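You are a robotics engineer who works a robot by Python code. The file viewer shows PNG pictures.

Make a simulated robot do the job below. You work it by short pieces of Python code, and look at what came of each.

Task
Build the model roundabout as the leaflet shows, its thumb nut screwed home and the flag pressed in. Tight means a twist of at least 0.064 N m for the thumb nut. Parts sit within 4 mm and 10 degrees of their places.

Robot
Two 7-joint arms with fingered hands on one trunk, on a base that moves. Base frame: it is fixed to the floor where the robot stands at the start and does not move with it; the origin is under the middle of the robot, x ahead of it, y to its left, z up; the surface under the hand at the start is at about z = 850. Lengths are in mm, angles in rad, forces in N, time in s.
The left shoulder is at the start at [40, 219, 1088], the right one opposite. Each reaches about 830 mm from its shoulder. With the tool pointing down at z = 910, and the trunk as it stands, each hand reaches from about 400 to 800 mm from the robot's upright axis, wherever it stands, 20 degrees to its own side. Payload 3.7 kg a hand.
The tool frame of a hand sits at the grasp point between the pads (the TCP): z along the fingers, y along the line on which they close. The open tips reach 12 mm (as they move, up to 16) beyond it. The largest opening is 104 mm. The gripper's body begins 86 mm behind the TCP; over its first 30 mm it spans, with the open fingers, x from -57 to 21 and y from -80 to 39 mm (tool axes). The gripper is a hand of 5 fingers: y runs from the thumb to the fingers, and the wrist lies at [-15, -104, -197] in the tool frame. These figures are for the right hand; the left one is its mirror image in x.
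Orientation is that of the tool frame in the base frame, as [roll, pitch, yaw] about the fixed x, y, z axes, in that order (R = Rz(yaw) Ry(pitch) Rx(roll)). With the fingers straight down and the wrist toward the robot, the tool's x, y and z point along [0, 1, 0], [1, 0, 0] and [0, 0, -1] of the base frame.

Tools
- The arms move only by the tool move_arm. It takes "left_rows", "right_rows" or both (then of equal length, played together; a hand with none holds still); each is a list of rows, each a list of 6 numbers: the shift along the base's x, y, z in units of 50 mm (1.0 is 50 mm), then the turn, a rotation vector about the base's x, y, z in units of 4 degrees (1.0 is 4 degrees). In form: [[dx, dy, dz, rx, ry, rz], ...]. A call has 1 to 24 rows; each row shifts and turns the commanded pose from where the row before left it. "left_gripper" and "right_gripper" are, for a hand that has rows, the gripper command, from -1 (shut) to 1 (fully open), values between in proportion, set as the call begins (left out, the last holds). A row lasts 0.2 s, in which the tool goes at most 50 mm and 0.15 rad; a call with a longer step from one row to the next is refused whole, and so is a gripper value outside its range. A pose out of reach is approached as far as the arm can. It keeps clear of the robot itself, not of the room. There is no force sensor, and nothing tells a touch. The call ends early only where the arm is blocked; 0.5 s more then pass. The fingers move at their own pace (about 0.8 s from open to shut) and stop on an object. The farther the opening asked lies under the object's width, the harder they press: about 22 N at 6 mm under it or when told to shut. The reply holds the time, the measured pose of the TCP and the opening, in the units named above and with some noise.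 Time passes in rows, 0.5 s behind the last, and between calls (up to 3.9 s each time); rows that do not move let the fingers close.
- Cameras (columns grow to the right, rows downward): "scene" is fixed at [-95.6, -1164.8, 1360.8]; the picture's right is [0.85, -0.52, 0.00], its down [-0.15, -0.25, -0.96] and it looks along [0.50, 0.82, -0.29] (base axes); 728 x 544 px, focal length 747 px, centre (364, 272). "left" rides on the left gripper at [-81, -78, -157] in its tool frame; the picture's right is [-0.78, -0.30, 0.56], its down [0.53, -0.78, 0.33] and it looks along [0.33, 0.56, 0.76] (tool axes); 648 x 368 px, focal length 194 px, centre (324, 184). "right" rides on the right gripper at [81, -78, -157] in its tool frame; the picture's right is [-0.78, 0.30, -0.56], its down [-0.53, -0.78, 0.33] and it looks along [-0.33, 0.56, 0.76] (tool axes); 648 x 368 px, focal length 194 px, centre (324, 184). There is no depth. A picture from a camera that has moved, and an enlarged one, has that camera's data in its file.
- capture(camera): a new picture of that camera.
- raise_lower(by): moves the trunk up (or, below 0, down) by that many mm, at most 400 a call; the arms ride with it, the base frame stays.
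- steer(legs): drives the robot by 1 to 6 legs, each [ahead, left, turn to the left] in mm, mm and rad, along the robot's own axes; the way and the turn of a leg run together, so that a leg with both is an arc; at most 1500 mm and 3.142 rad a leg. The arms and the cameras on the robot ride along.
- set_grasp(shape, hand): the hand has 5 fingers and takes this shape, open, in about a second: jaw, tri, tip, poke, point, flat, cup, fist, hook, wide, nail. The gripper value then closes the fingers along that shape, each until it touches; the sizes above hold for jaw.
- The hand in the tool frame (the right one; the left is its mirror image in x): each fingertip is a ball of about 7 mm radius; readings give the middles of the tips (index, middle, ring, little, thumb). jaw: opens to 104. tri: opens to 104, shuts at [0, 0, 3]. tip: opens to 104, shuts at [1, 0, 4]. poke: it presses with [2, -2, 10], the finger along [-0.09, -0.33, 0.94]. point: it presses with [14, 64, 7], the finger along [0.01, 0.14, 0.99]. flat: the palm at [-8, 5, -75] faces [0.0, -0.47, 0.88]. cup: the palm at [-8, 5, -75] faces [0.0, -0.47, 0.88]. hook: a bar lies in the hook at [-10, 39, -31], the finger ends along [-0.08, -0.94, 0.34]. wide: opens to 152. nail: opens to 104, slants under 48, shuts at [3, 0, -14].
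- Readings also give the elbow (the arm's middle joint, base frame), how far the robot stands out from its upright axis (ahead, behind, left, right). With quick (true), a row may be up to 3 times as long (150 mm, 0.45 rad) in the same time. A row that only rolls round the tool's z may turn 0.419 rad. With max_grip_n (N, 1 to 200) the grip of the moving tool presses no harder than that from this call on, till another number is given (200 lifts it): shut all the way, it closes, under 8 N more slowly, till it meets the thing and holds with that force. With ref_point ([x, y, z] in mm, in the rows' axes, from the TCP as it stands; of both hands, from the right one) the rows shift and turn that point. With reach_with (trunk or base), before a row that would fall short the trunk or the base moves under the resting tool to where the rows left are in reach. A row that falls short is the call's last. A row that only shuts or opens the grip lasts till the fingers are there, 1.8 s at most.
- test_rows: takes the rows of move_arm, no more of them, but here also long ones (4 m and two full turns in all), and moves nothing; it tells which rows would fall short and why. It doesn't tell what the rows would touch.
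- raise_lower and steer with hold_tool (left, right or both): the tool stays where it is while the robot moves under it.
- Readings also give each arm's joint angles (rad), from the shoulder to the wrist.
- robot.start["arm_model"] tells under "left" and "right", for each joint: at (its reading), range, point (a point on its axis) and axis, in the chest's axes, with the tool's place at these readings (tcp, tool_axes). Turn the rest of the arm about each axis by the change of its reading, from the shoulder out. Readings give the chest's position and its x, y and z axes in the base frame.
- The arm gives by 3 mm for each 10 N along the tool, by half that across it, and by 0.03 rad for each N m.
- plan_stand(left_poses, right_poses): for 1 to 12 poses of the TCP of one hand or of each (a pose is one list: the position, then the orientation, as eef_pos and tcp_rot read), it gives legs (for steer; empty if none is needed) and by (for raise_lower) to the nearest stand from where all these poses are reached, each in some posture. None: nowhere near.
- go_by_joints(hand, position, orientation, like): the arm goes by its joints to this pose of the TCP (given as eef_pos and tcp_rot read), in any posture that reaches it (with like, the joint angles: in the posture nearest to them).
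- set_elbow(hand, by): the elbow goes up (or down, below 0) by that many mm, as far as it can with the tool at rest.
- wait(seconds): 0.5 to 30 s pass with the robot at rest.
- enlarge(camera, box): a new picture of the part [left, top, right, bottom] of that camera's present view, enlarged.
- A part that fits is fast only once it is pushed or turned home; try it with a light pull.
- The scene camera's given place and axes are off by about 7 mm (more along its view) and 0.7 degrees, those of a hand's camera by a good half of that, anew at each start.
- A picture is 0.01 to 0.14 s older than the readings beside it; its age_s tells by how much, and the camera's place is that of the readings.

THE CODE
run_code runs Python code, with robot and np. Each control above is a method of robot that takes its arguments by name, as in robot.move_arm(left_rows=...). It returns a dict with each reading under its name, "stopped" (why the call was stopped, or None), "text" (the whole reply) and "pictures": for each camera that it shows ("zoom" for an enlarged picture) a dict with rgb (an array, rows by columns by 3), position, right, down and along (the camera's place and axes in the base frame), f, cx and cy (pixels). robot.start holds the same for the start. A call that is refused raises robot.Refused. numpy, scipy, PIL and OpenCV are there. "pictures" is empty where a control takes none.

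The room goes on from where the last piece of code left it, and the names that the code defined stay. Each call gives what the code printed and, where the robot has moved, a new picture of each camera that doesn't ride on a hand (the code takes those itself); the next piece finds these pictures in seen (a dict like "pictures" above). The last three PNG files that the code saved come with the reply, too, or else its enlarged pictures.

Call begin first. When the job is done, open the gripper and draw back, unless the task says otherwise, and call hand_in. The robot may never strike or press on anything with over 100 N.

Request:
begin()

```text
The code runs in /workdir/runs/start0.
time: 0.0
left_eef_pos: [422.6, 62.0, 1125.7]
left_tcp_rot: [-3.139, 0.0, 1.571]
left_grip_width: 103.7
left_shape: jaw
left_fingertips: [[-6.4, 57.6, 4.0], [12.0, 58.9, 3.5], [28.1, 60.1, -0.3], [44.0, 57.2, -18.5], [0.5, -58.4, 2.0]]
left_joint angles: [1.868, 0.433, -1.068, 1.895, 1.36, -1.991, 1.337]
left_elbow: [319.0, 337.8, 1181.3]
right_eef_pos: [504.2, -303.6, 1166.8]
right_tcp_rot: [3.141, 0.0, 1.571]
right_grip_width: 103.3
right_shape: jaw
right_fingertips: [[6.0, 58.0, 3.0], [-11.2, 58.7, 4.1], [-28.0, 58.3, -0.6], [-43.3, 58.0, -19.1], [0.2, -59.5, 2.0]]
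right_joint angles: [1.754, 0.834, -0.841, 1.553, -1.902, 1.923, -2.597]
right_elbow: [257.5, -445.4, 1143.9]
trunk travel left (down, up): [-325.0, 146.0]
robot x, y, heading: [-3.7, 1.1, -0.002]
stands out: [580.0, 386.0, 406.0, 523.0]
chest position: [1.7, -1.0, 1087.5]
chest axes: [[1.0, 0.0, -0.0019], [0.0, 1.0, 0.001], [0.0019, -0.001, 1.0]]
at 0 s; pictures: scene
```

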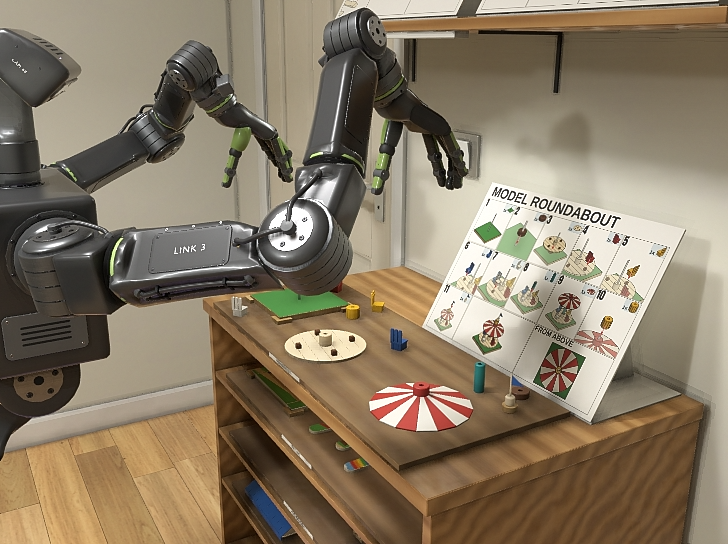

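```python
from PIL import Image
import json
def save(p,name):
    Image.fromarray(np.asarray(p['rgb']).astype('uint8')).save(name)
def info(p): return {k:(np.round(v,4).tolist() if k!='rgb' else np.asarray(v).shape) for k,v in p.items() if not isinstance(v,str)}
print({k:v for k,v in robot.start.items() if k not in ('pictures','text')})
r=robot.enlarge(camera='scene',box=[410,170,700,430]); print(r['text']); print(info(r['pictures']['zoom']));save(r['pictures']['zoom'],'a.png')
r=robot.enlarge(camera='scene',box=[200,260,420,400]); save(r['pictures']['zoom'],'b.png')
r=robot.enlarge(camera='scene',box=[350,320,570,460]); save(r['pictures']['zoom'],'c.png')
```

```text
{'stopped': None, 'time': 0.0, 'left_eef_pos': [422.6, 62.0, 1125.7], 'left_tcp_rot': [-3.139, 0.0, 1.571], 'left_grip_width': 103.7, 'left_shape': 'jaw', 'left_fingertips': [[-6.4, 57.6, 4.0], [12.0, 58.9, 3.5], [28.1, 60.1, -0.3], [44.0, 57.2, -18.5], [0.5, -58.4, 2.0]], 'left_joint angles': [1.868, 0.433, -1.068, 1.895, 1.36, -1.991, 1.337], 'left_elbow': [319.0, 337.8, 1181.3], 'right_eef_pos': [504.2, -303.6, 1166.8], 'right_tcp_rot': [3.141, 0.0, 1.571], 'right_grip_width': 103.3, 'right_shape': 'jaw', 'right_fingertips': [[6.0, 58.0, 3.0], [-11.2, 58.7, 4.1], [-28.0, 58.3, -0.6], [-43.3, 58.0, -19.1], [0.2, -59.5, 2.0]], 'right_joint angles': [1.754, 0.834, -0.841, 1.553, -1.902, 1.923, -2.597], 'right_elbow': [257.5, -445.4, 1143.9], 'trunk travel left (down, up)': [-325.0, 146.0], 'robot x, y, heading': [-3.7, 1.1, -0.002], 'stands out': [580.0, 386.0, 406.0, 523.0], 'chest position': [1.7, -1.0, 1087.5], 'chest axes': [[1.0, 0.0, -0.0019], [0.0, 1.0, 0.001], [0.0019, -0.001, 1.0]], 'arm_model': {'left': {'at': [1.8668, 0.43214, -1.06814, 1.8949, 1.35909, -1.99177, 1.33692], 'range': [[-1.15192, 2.96706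], [-0.40143, 2.56563], [-2.56563, 2.56563], [0.03491, 2.51327], [-2.86234, 2.86234], [-2.00713, 2.00713], [-3.00197, 3.00197]], 'point': [[37.9, 151.7, 0.5], [37.9, 220.2, 0.4], [120.5, 260.1, 25.8], [317.5, 337.2, 96.2], [328.0, 257.0, 147.5], [312.5, 80.3, 238.0], [345.7, 80.3, 194.2]], 'axis': [[0.0, -1.0, 0.001], [-0.2935, 0.0009, 0.956], [-0.8681, -0.419, -0.2661], [0.45, -0.4382, -0.7781], [0.0779, 0.8873, -0.4546], [-0.7752, -0.2329, -0.5872], [-0.6039, 0.0008, 0.797]], 'slides': [False, False, False, False, False, False, False], 'tcp': [417.4, 65.1, 41.1], 'tool_axes': [[-0.0004, 1.0, -0.0013], [1.0, 0.0004, 0.0027], [0.0027, -0.0013, -1.0]]}, 'right': {'at': [1.75475, 0.83479, -0.84055, 1.55299, -1.90293, 1.92335, -2.59653], 'range': [[-1.15192, 2.96706], [-0.40143, 2.56563], [-2.56563, 2.56563], [0.03491, 2.51327], [-2.86234, 2.86234], [-2.00713, 2.00713], [-3.00197, 3.00197]], 'point': [[37.9, -149.5, 0.8], [37.9, -218.1, 0.9], [100.7, -288.6, 12.8], [255.6, -443.1, 55.6], [309.0, -412.4, 129.0], [394.8, -315.3, 280.2], [428.1, -315.4, 236.3]], 'axis': [[0.0, -1.0, 0.001], [0.1848, -0.001, -0.9828], [0.6598, -0.741, 0.1248], [-0.6236, -0.4472, 0.6412], [0.431, 0.4876, 0.7593], [-0.4132, 0.8547, -0.3143], [0.604, -0.001, -0.797]], 'slides': [False, False, False, False, False, False, False], 'tcp': [499.8, -300.6, 83.2], 'tool_axes': [[0.0, 1.0, -0.0013], [1.0, 0.0, 0.0027], [0.0027, -0.0013, -1.0]]}}}
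2.09 times; it has an f, cx and cy of its own
{'position': [-95.6, -1164.8, 1360.8], 'right': [0.855, -0.5186, 0.0], 'down': [-0.1497, -0.2468, -0.9574], 'along': [0.4965, 0.8186, -0.2887], 'f': 1563.6, 'cx': -33.6, 'cy': 213.4, 'age_s': 0.028, 'rgb': (544, 728, 3)}
at 0 s; pictures: a.png, b.png, c.png
```

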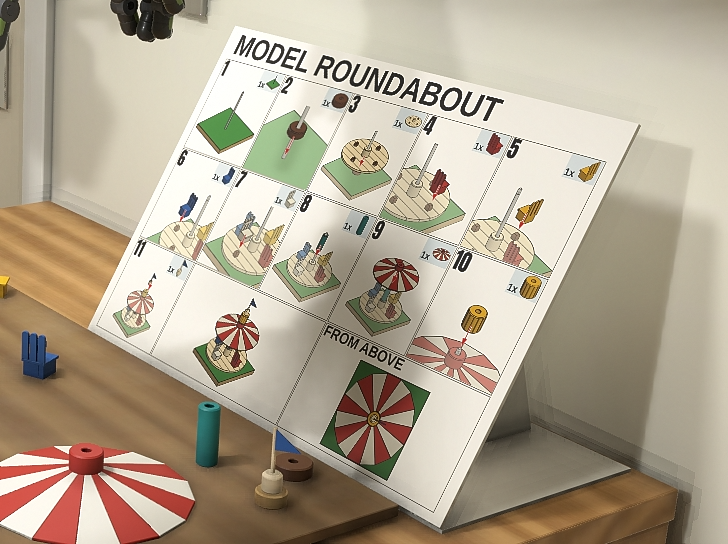

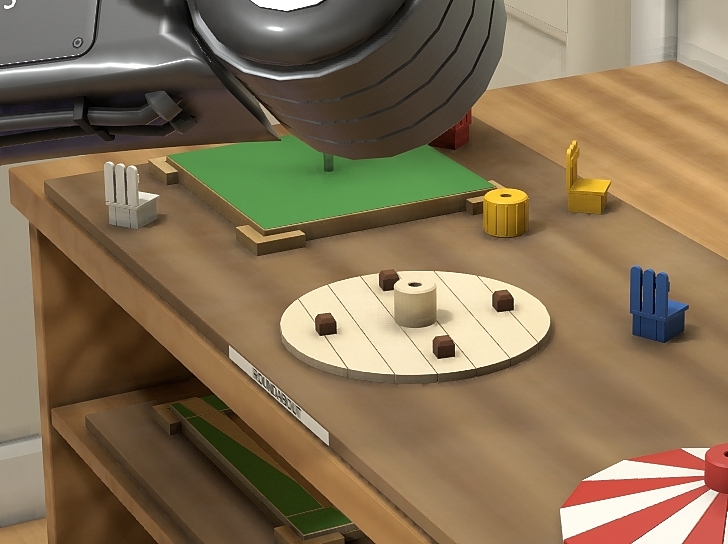

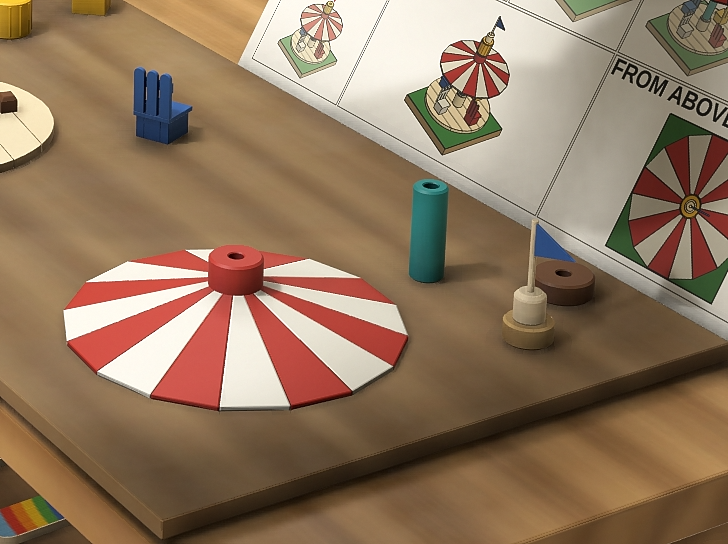

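```python
r=robot.enlarge(camera='scene',box=[465,190,585,280]); save(r['pictures']['zoom'],'a.png')
r=robot.enlarge(camera='scene',box=[555,215,675,305]); save(r['pictures']['zoom'],'b.png')
r=robot.enlarge(camera='scene',box=[440,238,560,328]); save(r['pictures']['zoom'],'c.png')
```

```text
at 0 s; pictures: a.png, b.png, c.png
```

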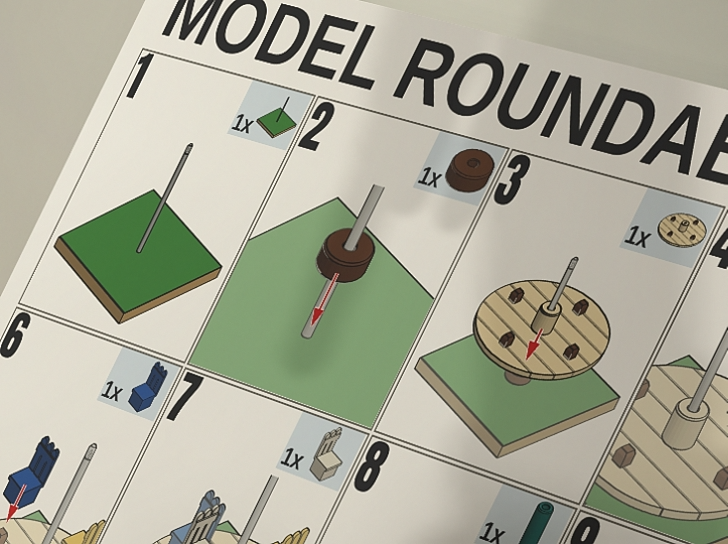

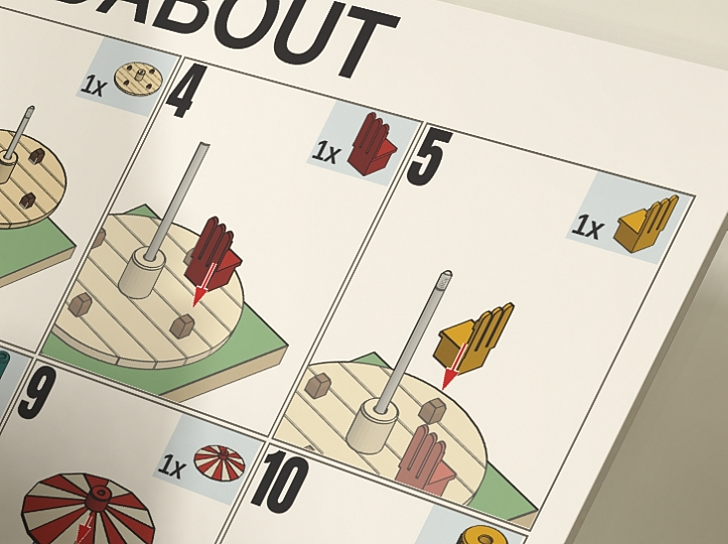

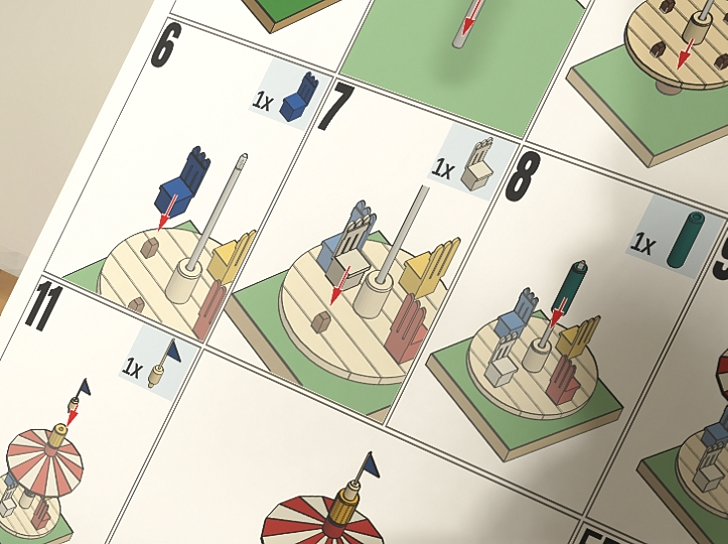

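```python
r=robot.enlarge(camera='scene',box=[530,270,650,360]); save(r['pictures']['zoom'],'a.png')
r=robot.enlarge(camera='scene',box=[420,280,540,370]); save(r['pictures']['zoom'],'b.png')
r=robot.enlarge(camera='scene',box=[505,320,625,410]); save(r['pictures']['zoom'],'c.png')
```

```text
at 0 s; pictures: a.png, b.png, c.png
```

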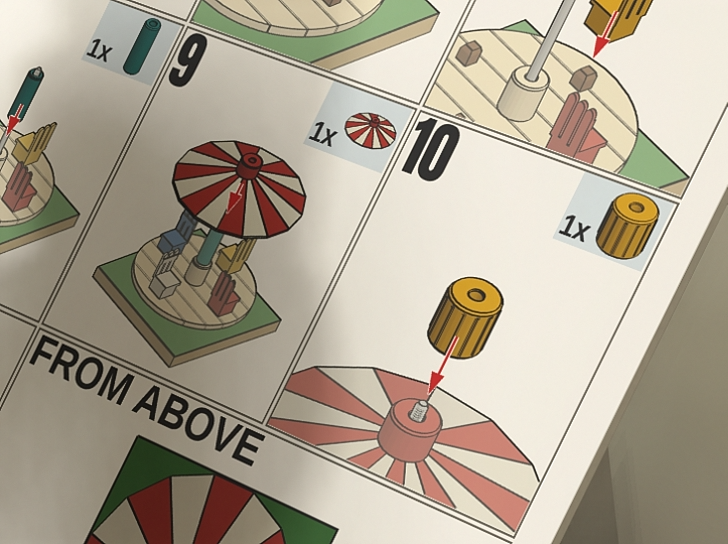

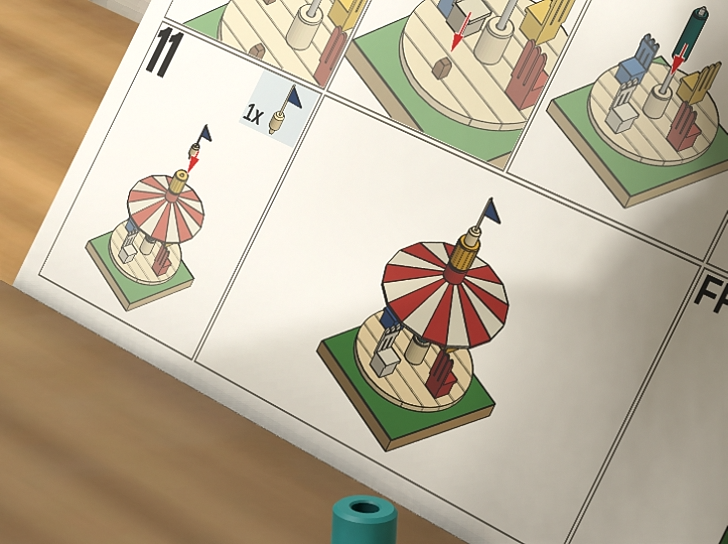

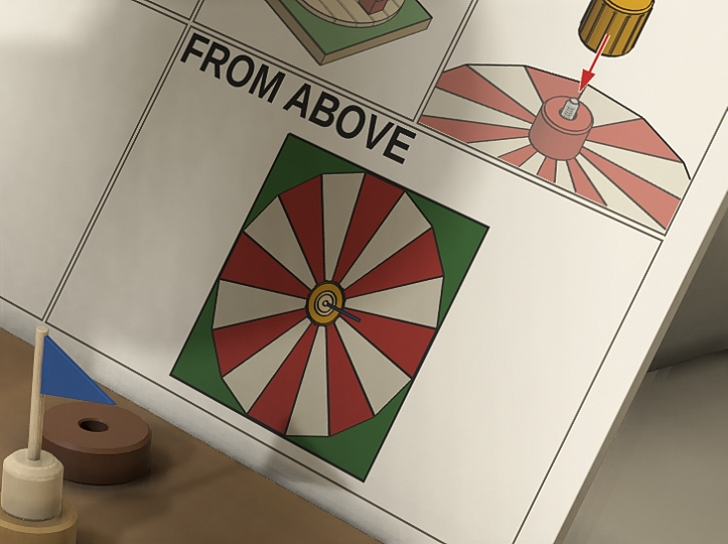

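```python
r=robot.capture(camera='left'); save(r['pictures']['left'],'a.png');print(info(r['pictures']['left'])); L0=r['pictures']['left']
r=robot.capture(camera='right'); save(r['pictures']['right'],'b.png');print(info(r['pictures']['right'])); R0=r['pictures']['right']
print(r['text'])
```

```text
{'position': [342.6, -18.6, 1282.6], 'right': [-0.2961, -0.7765, -0.5563], 'down': [-0.7776, 0.5341, -0.3316], 'along': [0.5546, 0.3344, -0.762], 'f': 193.7, 'cx': 324.0, 'cy': 184.0, 'age_s': 0.023, 'rgb': (368, 648, 3)}
{'position': [427.5, -222.8, 1324.2], 'right': [0.2966, -0.7764, 0.5561], 'down': [-0.7769, -0.5348, -0.3322], 'along': [0.5553, -0.3335, -0.7618], 'f': 193.7, 'cx': 324.0, 'cy': 184.0, 'age_s': 0.035, 'rgb': (368, 648, 3)}
taken
at 0 s; pictures: a.png, b.png
```

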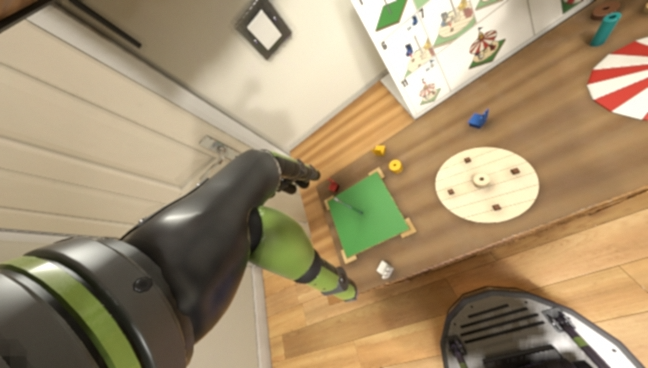

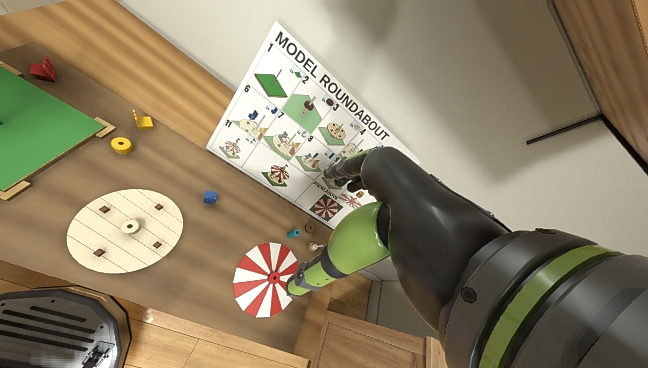

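```python
from scipy.spatial.transform import Rotation as Rot
import cv2
np.set_printoptions(precision=2,suppress=True)
def ray(p,u,v):
    d=np.array(p['along'])+np.array(p['right'])*(u-p['cx'])/p['f']+np.array(p['down'])*(v-p['cy'])/p['f']
    return np.array(p['position'],float), d/np.linalg.norm(d)
def hit(p,u,v,z):
    o,d=ray(p,u,v); return o+d*(z-o[2])/d[2]
def proj(p,X):
    d=np.asarray(X,float)-np.array(p['position']); w=d@np.array(p['along'])
    return np.stack([p['cx']+p['f']*(d@np.array(p['right']))/w, p['cy']+p['f']*(d@np.array(p['down']))/w],-1)
def tri(obs):
    A=np.zeros((3,3));b=np.zeros(3);rs=[]
    for p,u,v in obs:
        o,d=ray(p,u,v);M=np.eye(3)-np.outer(d,d);A+=M;b+=M@o;rs.append((o,M))
    X=np.linalg.solve(A,b); return X,[round(float(np.linalg.norm(M@(X-o))),2) for o,M in rs]
S0=robot.start['pictures']['scene']
print('disc top',tri([(S0,325.5,331),(L0,481,179),(R0,128,226)]))
print('nut top',tri([(S0,353,306),(L0,395,165),(R0,120,145)]))
print('post foot',tri([(S0,299,298),(L0,362,213),(R0,0,124)]))
print('roof top',tri([(S0,421.5,384),(R0,274,278)]))
for n,(u,v) in dict(white=(239,315),red=(337,290),yellow=(378,311),blue=(399,349),sleeve=(479,391),flag=(510,410),washer=(520,396),disc=(326,349),roof=(421,410),nut=(353,317)).items():
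    print(n,hit(S0,u,v,850))
r=robot.enlarge(camera='right',box=[0,30,240,290]); save(r['pictures']['zoom'],'a.png')
r=robot.enlarge(camera='left',box=[300,120,560,290]); save(r['pictures']['zoom'],'b.png')
r=robot.enlarge(camera='right',box=[200,180,380,330]); save(r['pictures']['zoom'],'c.png')
```

```text
disc top (array([ 454.82, -120.03,  898.74]), [6.62, 5.93, 0.95])
nut top (array([565.17, -22.62, 893.11]), [7.52, 4.97, 3.13])
post foot (array([510.97,  91.23, 886.31]), [5.7, 5.52, 2.07])
roof top (array([ 471.04, -379.87,  903.51]), [3.93, 3.93])
white [416.81 159.26 850.  ]
red [661.36 197.38 850.  ]
yellow [665.63  35.79 850.  ]
blue [ 591.61 -150.87  850.  ]
sleeve [ 604.02 -354.88  850.  ]
flag [ 602.18 -427.72  850.  ]
washer [ 646.4  -400.83  850.  ]
disc [481.47 -84.06 850.  ]
roof [ 490.45 -359.95  850.  ]
nut [604.78  31.81 850.  ]
at 0 s; pictures: a.png, b.png, c.png
```

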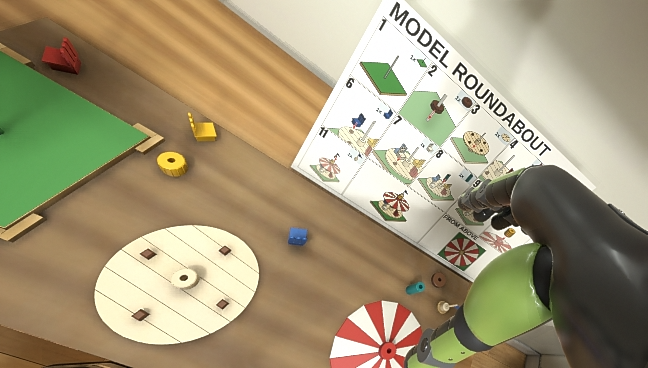

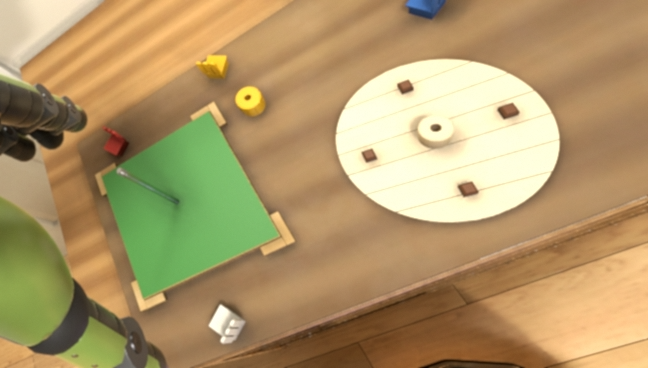

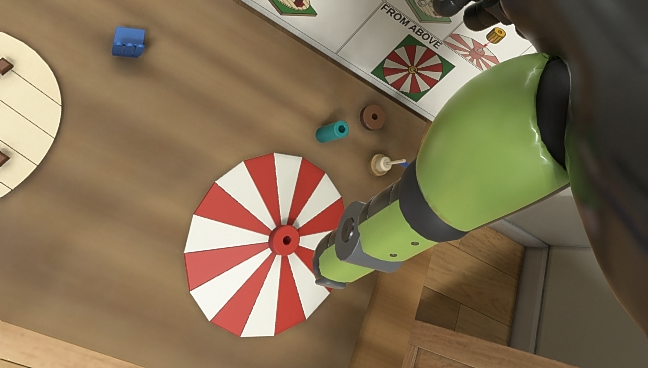

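```python
import time
print('bracket tip',tri([(S0,557,92),(R0,528,141)]))
print('bracket corner',tri([(S0,560,34),(R0,604,118)]))
print('leaflet TL',tri([(S0,493,183),(R0,276,21)]))
print('leaflet BL',tri([(S0,423,327),(R0,206,148),(L0,414,118)]))
for i in range(4):
    r=robot.capture(camera='right'); p=r['pictures']['right']
    print(p['position'],p['along'],r.get('right_eef_pos'),r.get('right_tcp_rot'),list(r.keys()))
for i in range(4):
    r=robot.wait(seconds=0.5); print(r['time'],r['right_eef_pos'],r['right_tcp_rot'],r['right_grip_width'],r['right_fingertips'][0],r['robot x, y, heading'],r['chest position'])
    p=robot.capture(camera='right')['pictures']['right']; print('   ',p['position'],p['along'])
```

```text
bracket tip (array([ 642.27, -435.96, 1303.48]), [0.42, 0.42])
bracket corner (array([ 638.95, -438.74, 1363.44]), [12.89, 12.89])
leaflet TL (array([ 814.19, -119.11, 1117.16]), [3.74, 3.74])
leaflet BL (array([ 661.25, -116.89,  863.06]), [5.97, 3.04, 3.11])
[ 427.5 -222.8 1324.2] [ 0.56 -0.33 -0.76] None None ['stopped', 'text', 'taken', 'pictures']
[ 427.5 -222.8 1324.2] [ 0.56 -0.33 -0.76] None None ['stopped', 'text', 'taken', 'pictures']
[ 427.5 -222.8 1324.2] [ 0.56 -0.33 -0.76] None None ['stopped', 'text', 'taken', 'pictures']
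[ 427.5 -222.8 1324.2] [ 0.56 -0.33 -0.76] None None ['stopped', 'text', 'taken', 'pictures']
0.5 [503.5, -302.9, 1166.9] [3.141, -0.002, 1.571] 103.3 [6.0, 58.0, 3.0] [-3.7, 1.1, -0.002] [1.7, -1.0, 1087.5]
    [ 427.2 -223.  1323.9] [ 0.55 -0.33 -0.76]
1.0 [503.6, -303.1, 1166.9] [3.141, -0.002, 1.571] 103.3 [6.0, 58.0, 3.0] [-3.7, 1.1, -0.002] [1.7, -1.0, 1087.5]
    [ 427.2 -223.1 1324. ] [ 0.55 -0.33 -0.76]
1.5 [503.6, -303.1, 1167.0] [3.141, -0.002, 1.571] 103.3 [6.0, 58.0, 3.0] [-3.7, 1.1, -0.002] [1.7, -1.0, 1087.5]
    [ 427.2 -223.1 1324. ] [ 0.55 -0.33 -0.76]
2.0 [503.6, -303.0, 1167.0] [3.141, -0.002, 1.571] 103.3 [6.0, 58.0, 3.0] [-3.7, 1.1, -0.002] [1.7, -1.0, 1087.5]
    [ 427.2 -223.1 1324. ] [ 0.55 -0.33 -0.76]
at 2 s; pictures: scene
```

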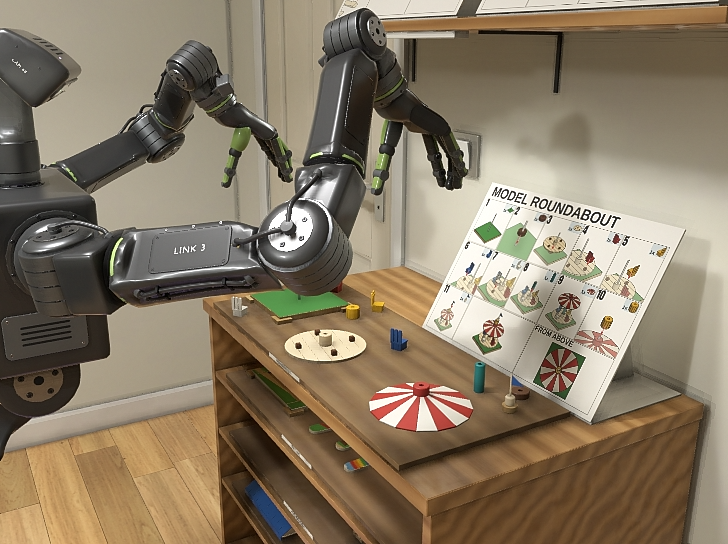

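```python
st=dict(r)
def upd(r):
    global st
    if 'right_eef_pos' in r: st=r
    if r.get('stopped'): print('STOPPED:',r['stopped'])
    return r
def pose(h):
    return np.array(st[h+'_eef_pos'],float), Rot.from_euler('xyz',st[h+'_tcp_rot']).as_matrix()
RD=np.array([[0,1,0],[1,0,0],[0,0,-1.]]).T
def Rz(deg): return Rot.from_euler('z',deg,degrees=True).as_matrix()
def Rx(deg): return Rot.from_euler('x',deg,degrees=True).as_matrix()
def Ry(deg): return Rot.from_euler('y',deg,degrees=True).as_matrix()
cmd={h:[pose(h)[0],RD.copy()] for h in ('left','right')}
def mkrows(h,pos,R,step=30,astep=6,start=None):
    p0,R0_=cmd[h] if start is None else start
    pos=p0 if pos is None else np.asarray(pos,float); R=R0_ if R is None else R
    d=pos-p0; rv=Rot.from_matrix(R@R0_.T).as_rotvec(degrees=True)
    n=int(max(1,np.ceil(np.linalg.norm(d)/step-1e-6),np.ceil(np.linalg.norm(rv)/astep-1e-6)))
    return [list(map(float,np.r_[d/n/50,rv/n/4]))]*n,pos,R
def play(h,rows,grip=None,**kw):
    for i in range(0,len(rows),24):
        a={h+'_rows':rows[i:i+24]}
        if grip is not None: a[h+'_gripper']=float(grip)
        r=upd(robot.move_arm(**a,**kw))
        for w in rows[i:i+24]:
            cmd[h][0]=cmd[h][0]+np.array(w[:3])*50
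            cmd[h][1]=Rot.from_rotvec(np.array(w[3:])*4,degrees=True).as_matrix()@cmd[h][1]
        if r.get('stopped'):
            print(r['text']); return r
    return r
def rep(h):
    p,R=pose(h); e=Rot.from_matrix(R@cmd[h][1].T).as_rotvec(degrees=True)
    print(h,'t',st['time'],'pos',p,'err',p-cmd[h][0],'roterr',e,'w',st[h+'_grip_width'])
def mv(h,pos=None,R=None,step=30,astep=6,grip=None,quiet=False,**kw):
    rows,pos,R=mkrows(h,pos,R,step,astep)
    r=play(h,rows,grip,**kw)
    if not quiet: rep(h)
    return r
def rel(h,d,**kw): return mv(h,cmd[h][0]+np.array(d,float),**kw)
def sync(h): cmd[h]=list(pose(h))
def test(h,pos,R,start=None):
    rows,_,_=mkrows(h,pos,R,60,15,start)
    r=robot.test_rows(**{h+'_rows':rows[:24]}); return r['text']
def cap(c): return robot.capture(camera=c)['pictures'][c]
def zoom(c,box): return robot.enlarge(camera=c,box=[int(round(b)) for b in box])['pictures']['zoom']
print(test('left',[400,330,1100],RD))
r=mv('left',[400,330,1100],RD); print(r['text'])
print(test('right',[480,-200,1020],RD))
r=mv('right',[480,-200,1020],RD); print(r['text'])
p=cap('right'); save(p,'a.png')
```

```text
every row is in reach
left fingertips at the last pose, as now bent (base frame): [[457.0, 326.0, 1098.0], [458.0, 343.0, 1097.0], [459.0, 360.0, 1101.0], [456.0, 375.0, 1120.0], [340.0, 332.0, 1099.0]]
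left t 5.1 pos [ 398.7  332.3 1100.5] err [-1.3  2.3  0.5] roterr [-0.    0.15  0.01] w 103.7
time: 5.1
left_eef_pos: [398.7, 332.3, 1100.5]
left_tcp_rot: [-3.139, 0.0, 1.571]
left_grip_width: 103.7
left_shape: jaw
left_fingertips: [[-6.4, 57.6, 4.0], [12.0, 58.9, 3.5], [28.1, 60.1, -0.3], [44.0, 57.2, -18.5], [0.5, -58.4, 2.0]]
left_joint angles: [1.92, 1.319, -1.18, 2.044, 1.553, -1.696, 0.709]
left_elbow: [127.5, 522.5, 1128.6]
right_eef_pos: [504.1, -300.5, 1167.6]
right_tcp_rot: [3.141, 0.0, 1.571]
right_grip_width: 103.3
right_shape: jaw
right_fingertips: [[6.0, 58.0, 3.0], [-11.2, 58.7, 4.1], [-28.0, 58.3, -0.6], [-43.3, 58.0, -19.1], [0.2, -59.5, 2.0]]
right_joint angles: [1.751, 0.836, -0.841, 1.555, -1.902, 1.92, -2.595]
right_elbow: [258.4, -443.7, 1141.8]
left joints allow a turn about the tool's z of: [2.443, -2.094]
trunk travel left (down, up): [-325.0, 146.0]
robot x, y, heading: [-3.7, 1.1, -0.002]
stands out: [580.0, 386.0, 592.0, 522.0]
chest position: [1.7, 0.1, 1088.2]
chest axes: [[1.0, 0.0, -0.0012], [0.0, 1.0, -0.0003], [0.0012, 0.0003, 1.0]]
every row is in reach
right fingertips at the last pose, as now bent (base frame): [[537.0, -193.0, 1018.0], [538.0, -210.0, 1017.0], [538.0, -227.0, 1021.0], [536.0, -242.0, 1040.0], [420.0, -199.0, 1019.0]]
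right t 7.7 pos [ 479.3 -198.9 1021.6] err [-0.7  1.1  1.6] roterr [ 0.   -0.03  0.01] w 103.9
time: 7.7
left_eef_pos: [398.9, 332.5, 1100.4]
left_tcp_rot: [-3.139, 0.0, 1.571]
left_grip_width: 103.7
left_shape: jaw
left_fingertips: [[-6.4, 57.6, 4.0], [12.0, 58.9, 3.5], [28.1, 60.1, -0.3], [44.0, 57.2, -18.5], [0.5, -58.4, 2.0]]
left_joint angles: [1.92, 1.319, -1.18, 2.044, 1.553, -1.696, 0.709]
left_elbow: [128.5, 522.1, 1128.1]
right_eef_pos: [479.3, -198.9, 1021.6]
right_tcp_rot: [3.141, 0.0, 1.571]
right_grip_width: 103.9
right_shape: jaw
right_fingertips: [[6.0, 58.0, 3.0], [-11.2, 58.7, 4.1], [-28.0, 58.3, -0.6], [-43.3, 58.0, -19.1], [0.2, -59.5, 2.0]]
right_joint angles: [1.541, 0.876, -1.068, 2.021, -1.963, 1.705, -2.131]
right_elbow: [257.3, -452.8, 1091.5]
right joints allow a turn about the tool's z of: [5.411, -0.698]
trunk travel left (down, up): [-325.0, 146.0]
robot x, y, heading: [-3.7, 1.1, -0.002]
stands out: [556.0, 386.0, 592.0, 525.0]
chest position: [1.6, 0.3, 1088.1]
chest axes: [[1.0, 0.0, -0.0011], [0.0, 1.0, -0.0006], [0.0011, 0.0006, 1.0]]
at 8 s; pictures: scene, a.png
```

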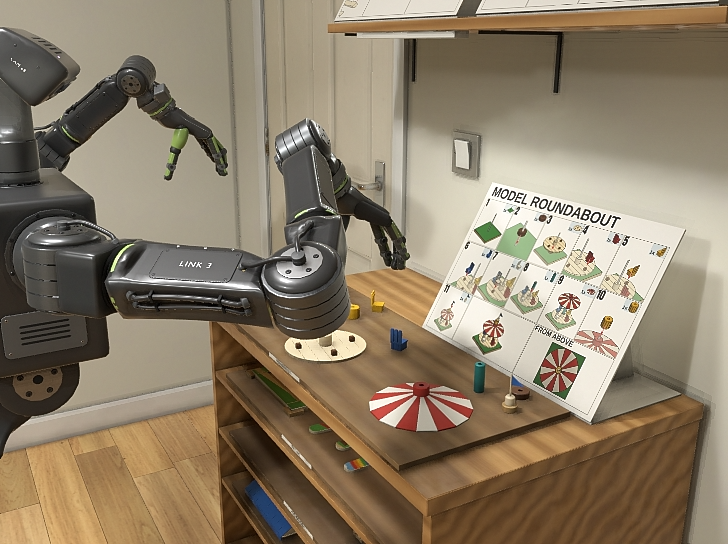

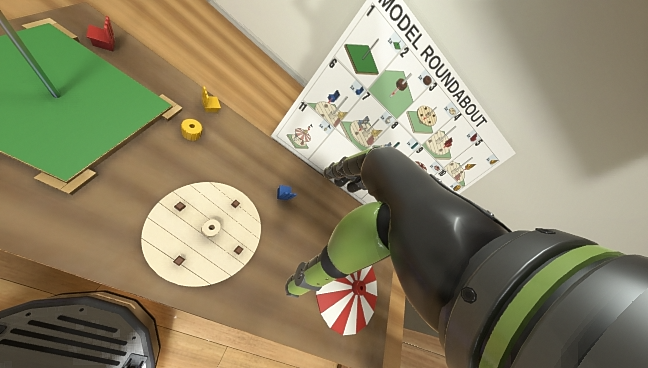

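```python
def mosaic(c,k=3):
    p=cap(c); H,W=p['rgb'].shape[:2]
    can=np.zeros((H*k,W*k,3),np.uint8); f=p['f']*k; cx=p['cx']*k; cy=p['cy']*k
    for i in range(k):
        for j in range(k):
            box=[W*i/k,np.floor(H*j/k),W*(i+1)/k,np.ceil(H*(j+1)/k)]
            z=zoom(c,box); s=f/z['f']
            M=np.array([[s,0,cx-s*z['cx']+0.5*s-0.5],[0,s,cy-s*z['cy']+0.5*s-0.5]])
            w=cv2.warpAffine(np.asarray(z['rgb']),M,(W*k,H*k),flags=cv2.INTER_CUBIC,borderMode=cv2.BORDER_REPLICATE)
            can[H*j:H*(j+1),W*i:W*(i+1)]=w[H*j:H*(j+1),W*i:W*(i+1)]
    q=dict(p); q.update(rgb=can,f=f,cx=cx,cy=cy); q['cam']=c
    return q
t=time.time()
views=[]
m=mosaic('right'); views.append(m); print(time.time()-t)
save(m,'a.png')
z=zoom('right',[0,0,216,123]); print(info(z)); z=zoom('right',[100,100,150,150]); print(info(z))
```

```text
17.02971839904785
{'position': [401.7, -117.3, 1178.5], 'right': [0.2951, -0.7763, 0.557], 'down': [-0.7781, -0.5335, -0.3313], 'along': [0.5544, -0.3357, -0.7616], 'f': 579.6, 'cx': 969.4, 'cy': 550.5, 'age_s': 0.041, 'rgb': (368, 648, 3)}
{'position': [401.7, -117.3, 1178.5], 'right': [0.2951, -0.7763, 0.557], 'down': [-0.7781, -0.5335, -0.3313], 'along': [0.5544, -0.3357, -0.7616], 'f': 1425.9, 'cx': 1788.6, 'cy': 618.2, 'age_s': 0.041, 'rgb': (368, 648, 3)}
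at 8 s; pictures: a.png
```

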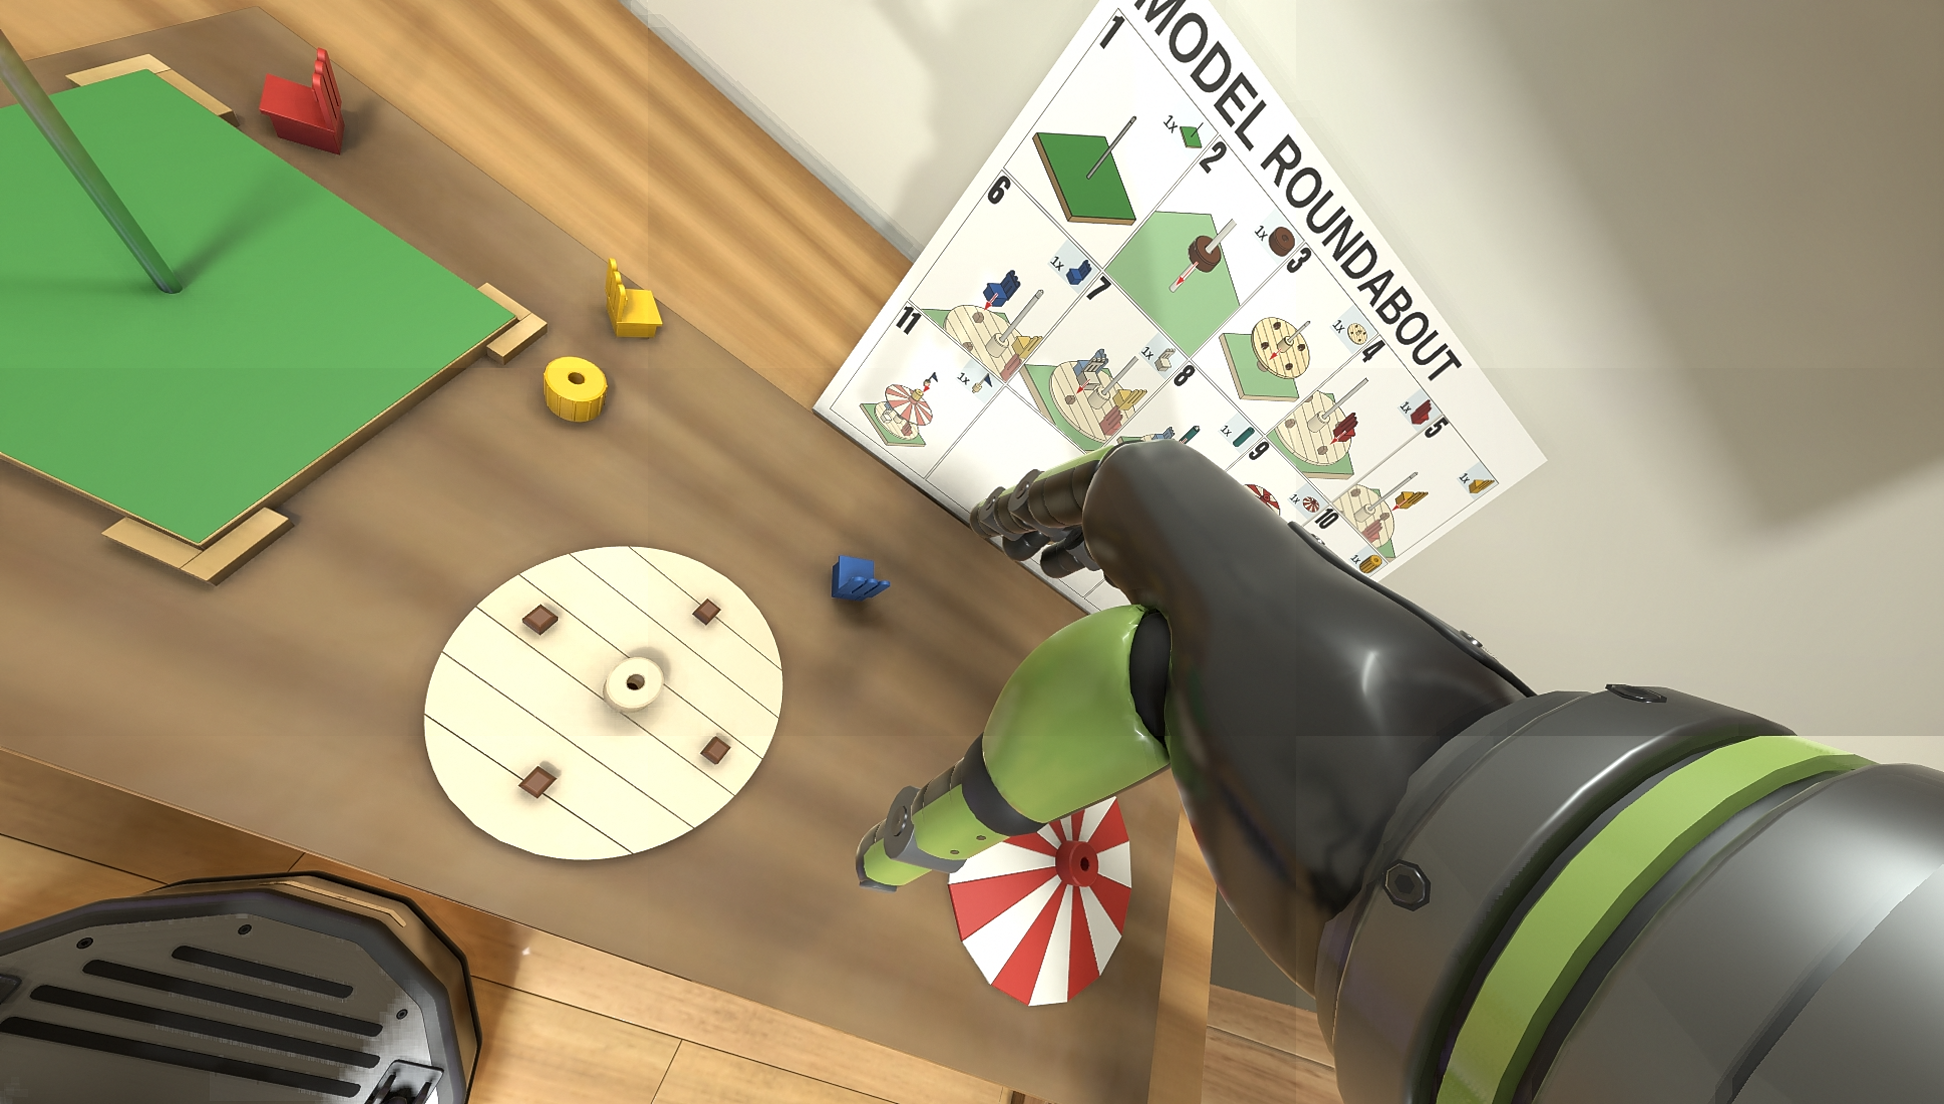

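```python
def tool_from_cam(p,h):
    pass
views[0]['tool']=pose('right')
poses=[([480,-300,1020],Rz(-30)@RD),([520,-150,1060],Rz(45)@RD),([500,-60,1100],Rz(80)@RD),([520,-280,1080],Ry(-25)@RD),([470,-130,1080],Rx(25)@Ry(-10)@RD),([450,-250,1050],Rx(-20)@Rz(20)@RD)]
s=None
for P,R in poses:
    print(test('right',P,R,s).split('\n')[0]) if s is None else print(test('right',P,R).split('\n')[0])
```

```text
every row is in reach
every row is in reach
right hand would fall short: row 4, 5, 6 (row 4: joint 7 at its end (1 is at the shoulder); short by 4.0 mm and 0.035 rad; another posture of the arm reaches the last pose; with reach_with the robot looks for a place from which the rows are in reach)
every row is in reach
every row is in reach
every row is in reach
at 8 s; pictures: scene
```

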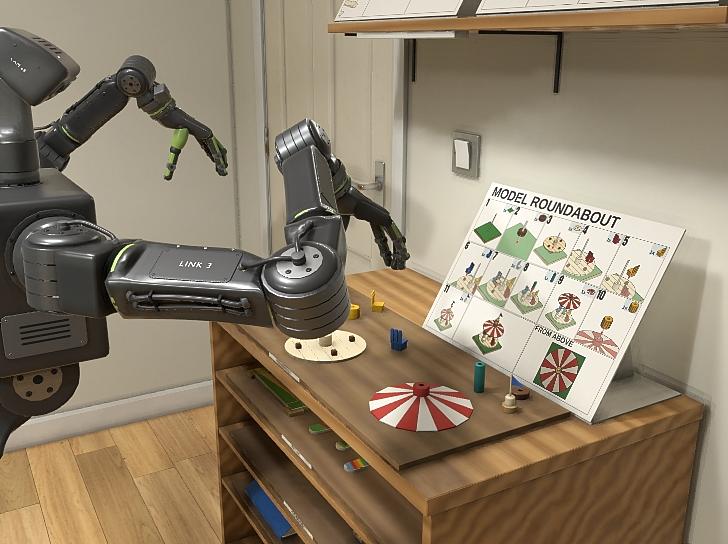

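```python
poses[2]=([500,-60,1100],Rz(55)@RD)
poses[1]=([520,-170,1040],Rz(30)@RD)
for P,R in poses:
    t=test('right',P,R).split('\n')[0]
    if not t.startswith('every'): print('skip',t); continue
    mv('right',P,R); upd(robot.wait(seconds=0.5))
    m=mosaic('right'); m['tool']=pose('right'); views.append(m)
    print(st['right_joint angles'],st['right_elbow'])
def sheet(ims,cols=2,w=960):
    ims=[cv2.resize(np.asarray(i),(w,int(w*i.shape[0]/i.shape[1])),interpolation=cv2.INTER_AREA) for i in ims]
    h=max(i.shape[0] for i in ims); rows=int(np.ceil(len(ims)/cols)); can=np.zeros((rows*h,cols*w,3),np.uint8)
    for k,i in enumerate(ims): can[(k//cols)*h:(k//cols)*h+i.shape[0],(k%cols)*w:(k%cols+1)*w]=i
    return {'rgb':can}
save(sheet([v['rgb'] for v in views[1:]]),'a.png')
```

```text
right t 9.7 pos [ 479.4 -297.2 1020.3] err [-0.6  2.8  0.3] roterr [ 0.1  -0.17 -0.13] w 103.9
[1.595, 1.012, -1.154, 1.99, -2.051, 1.864, -1.833] [224.9, -477.3, 1104.2]
right t 13.4 pos [ 520.8 -169.6 1043.2] err [0.8 0.4 3.2] roterr [ 0.17  0.06 -0.02] w 103.9
[1.567, 0.805, -1.065, 1.742, -1.737, 1.466, -2.758] [274.1, -437.2, 1099.9]
right t 16.7 pos [ 496.5  -60.7 1101. ] err [-3.5 -0.7  1. ] roterr [ 0.39  0.29 -0.96] w 103.9
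[1.593, 0.468, -0.881, 1.566, -1.646, 1.628, -3.009] [332.4, -347.3, 1111.9]
right t 20.5 pos [ 519.8 -279.2 1080.8] err [-0.2  0.8  0.8] roterr [ 0.17  0.16 -0.05] w 103.9
[1.3, 1.1, -0.757, 2.112, -2.231, 1.422, -2.313] [196.0, -496.2, 1059.1]
right t 23.0 pos [ 468.1 -127.9 1080.5] err [-1.9  2.1  0.5] roterr [-0.19  0.1  -0.23] w 103.9
[1.361, 0.805, -0.733, 2.15, -2.014, 1.609, -1.836] [265.9, -439.1, 1056.9]
right t 25.9 pos [ 448.7 -248.9 1050.9] err [-1.3  1.1  0.9] roterr [-0.32  0.21  0.16] w 103.9
[1.7, 0.934, -1.126, 2.026, -1.841, 1.806, -2.625] [239.1, -463.2, 1124.3]
at 26 s; pictures: scene, a.png
```

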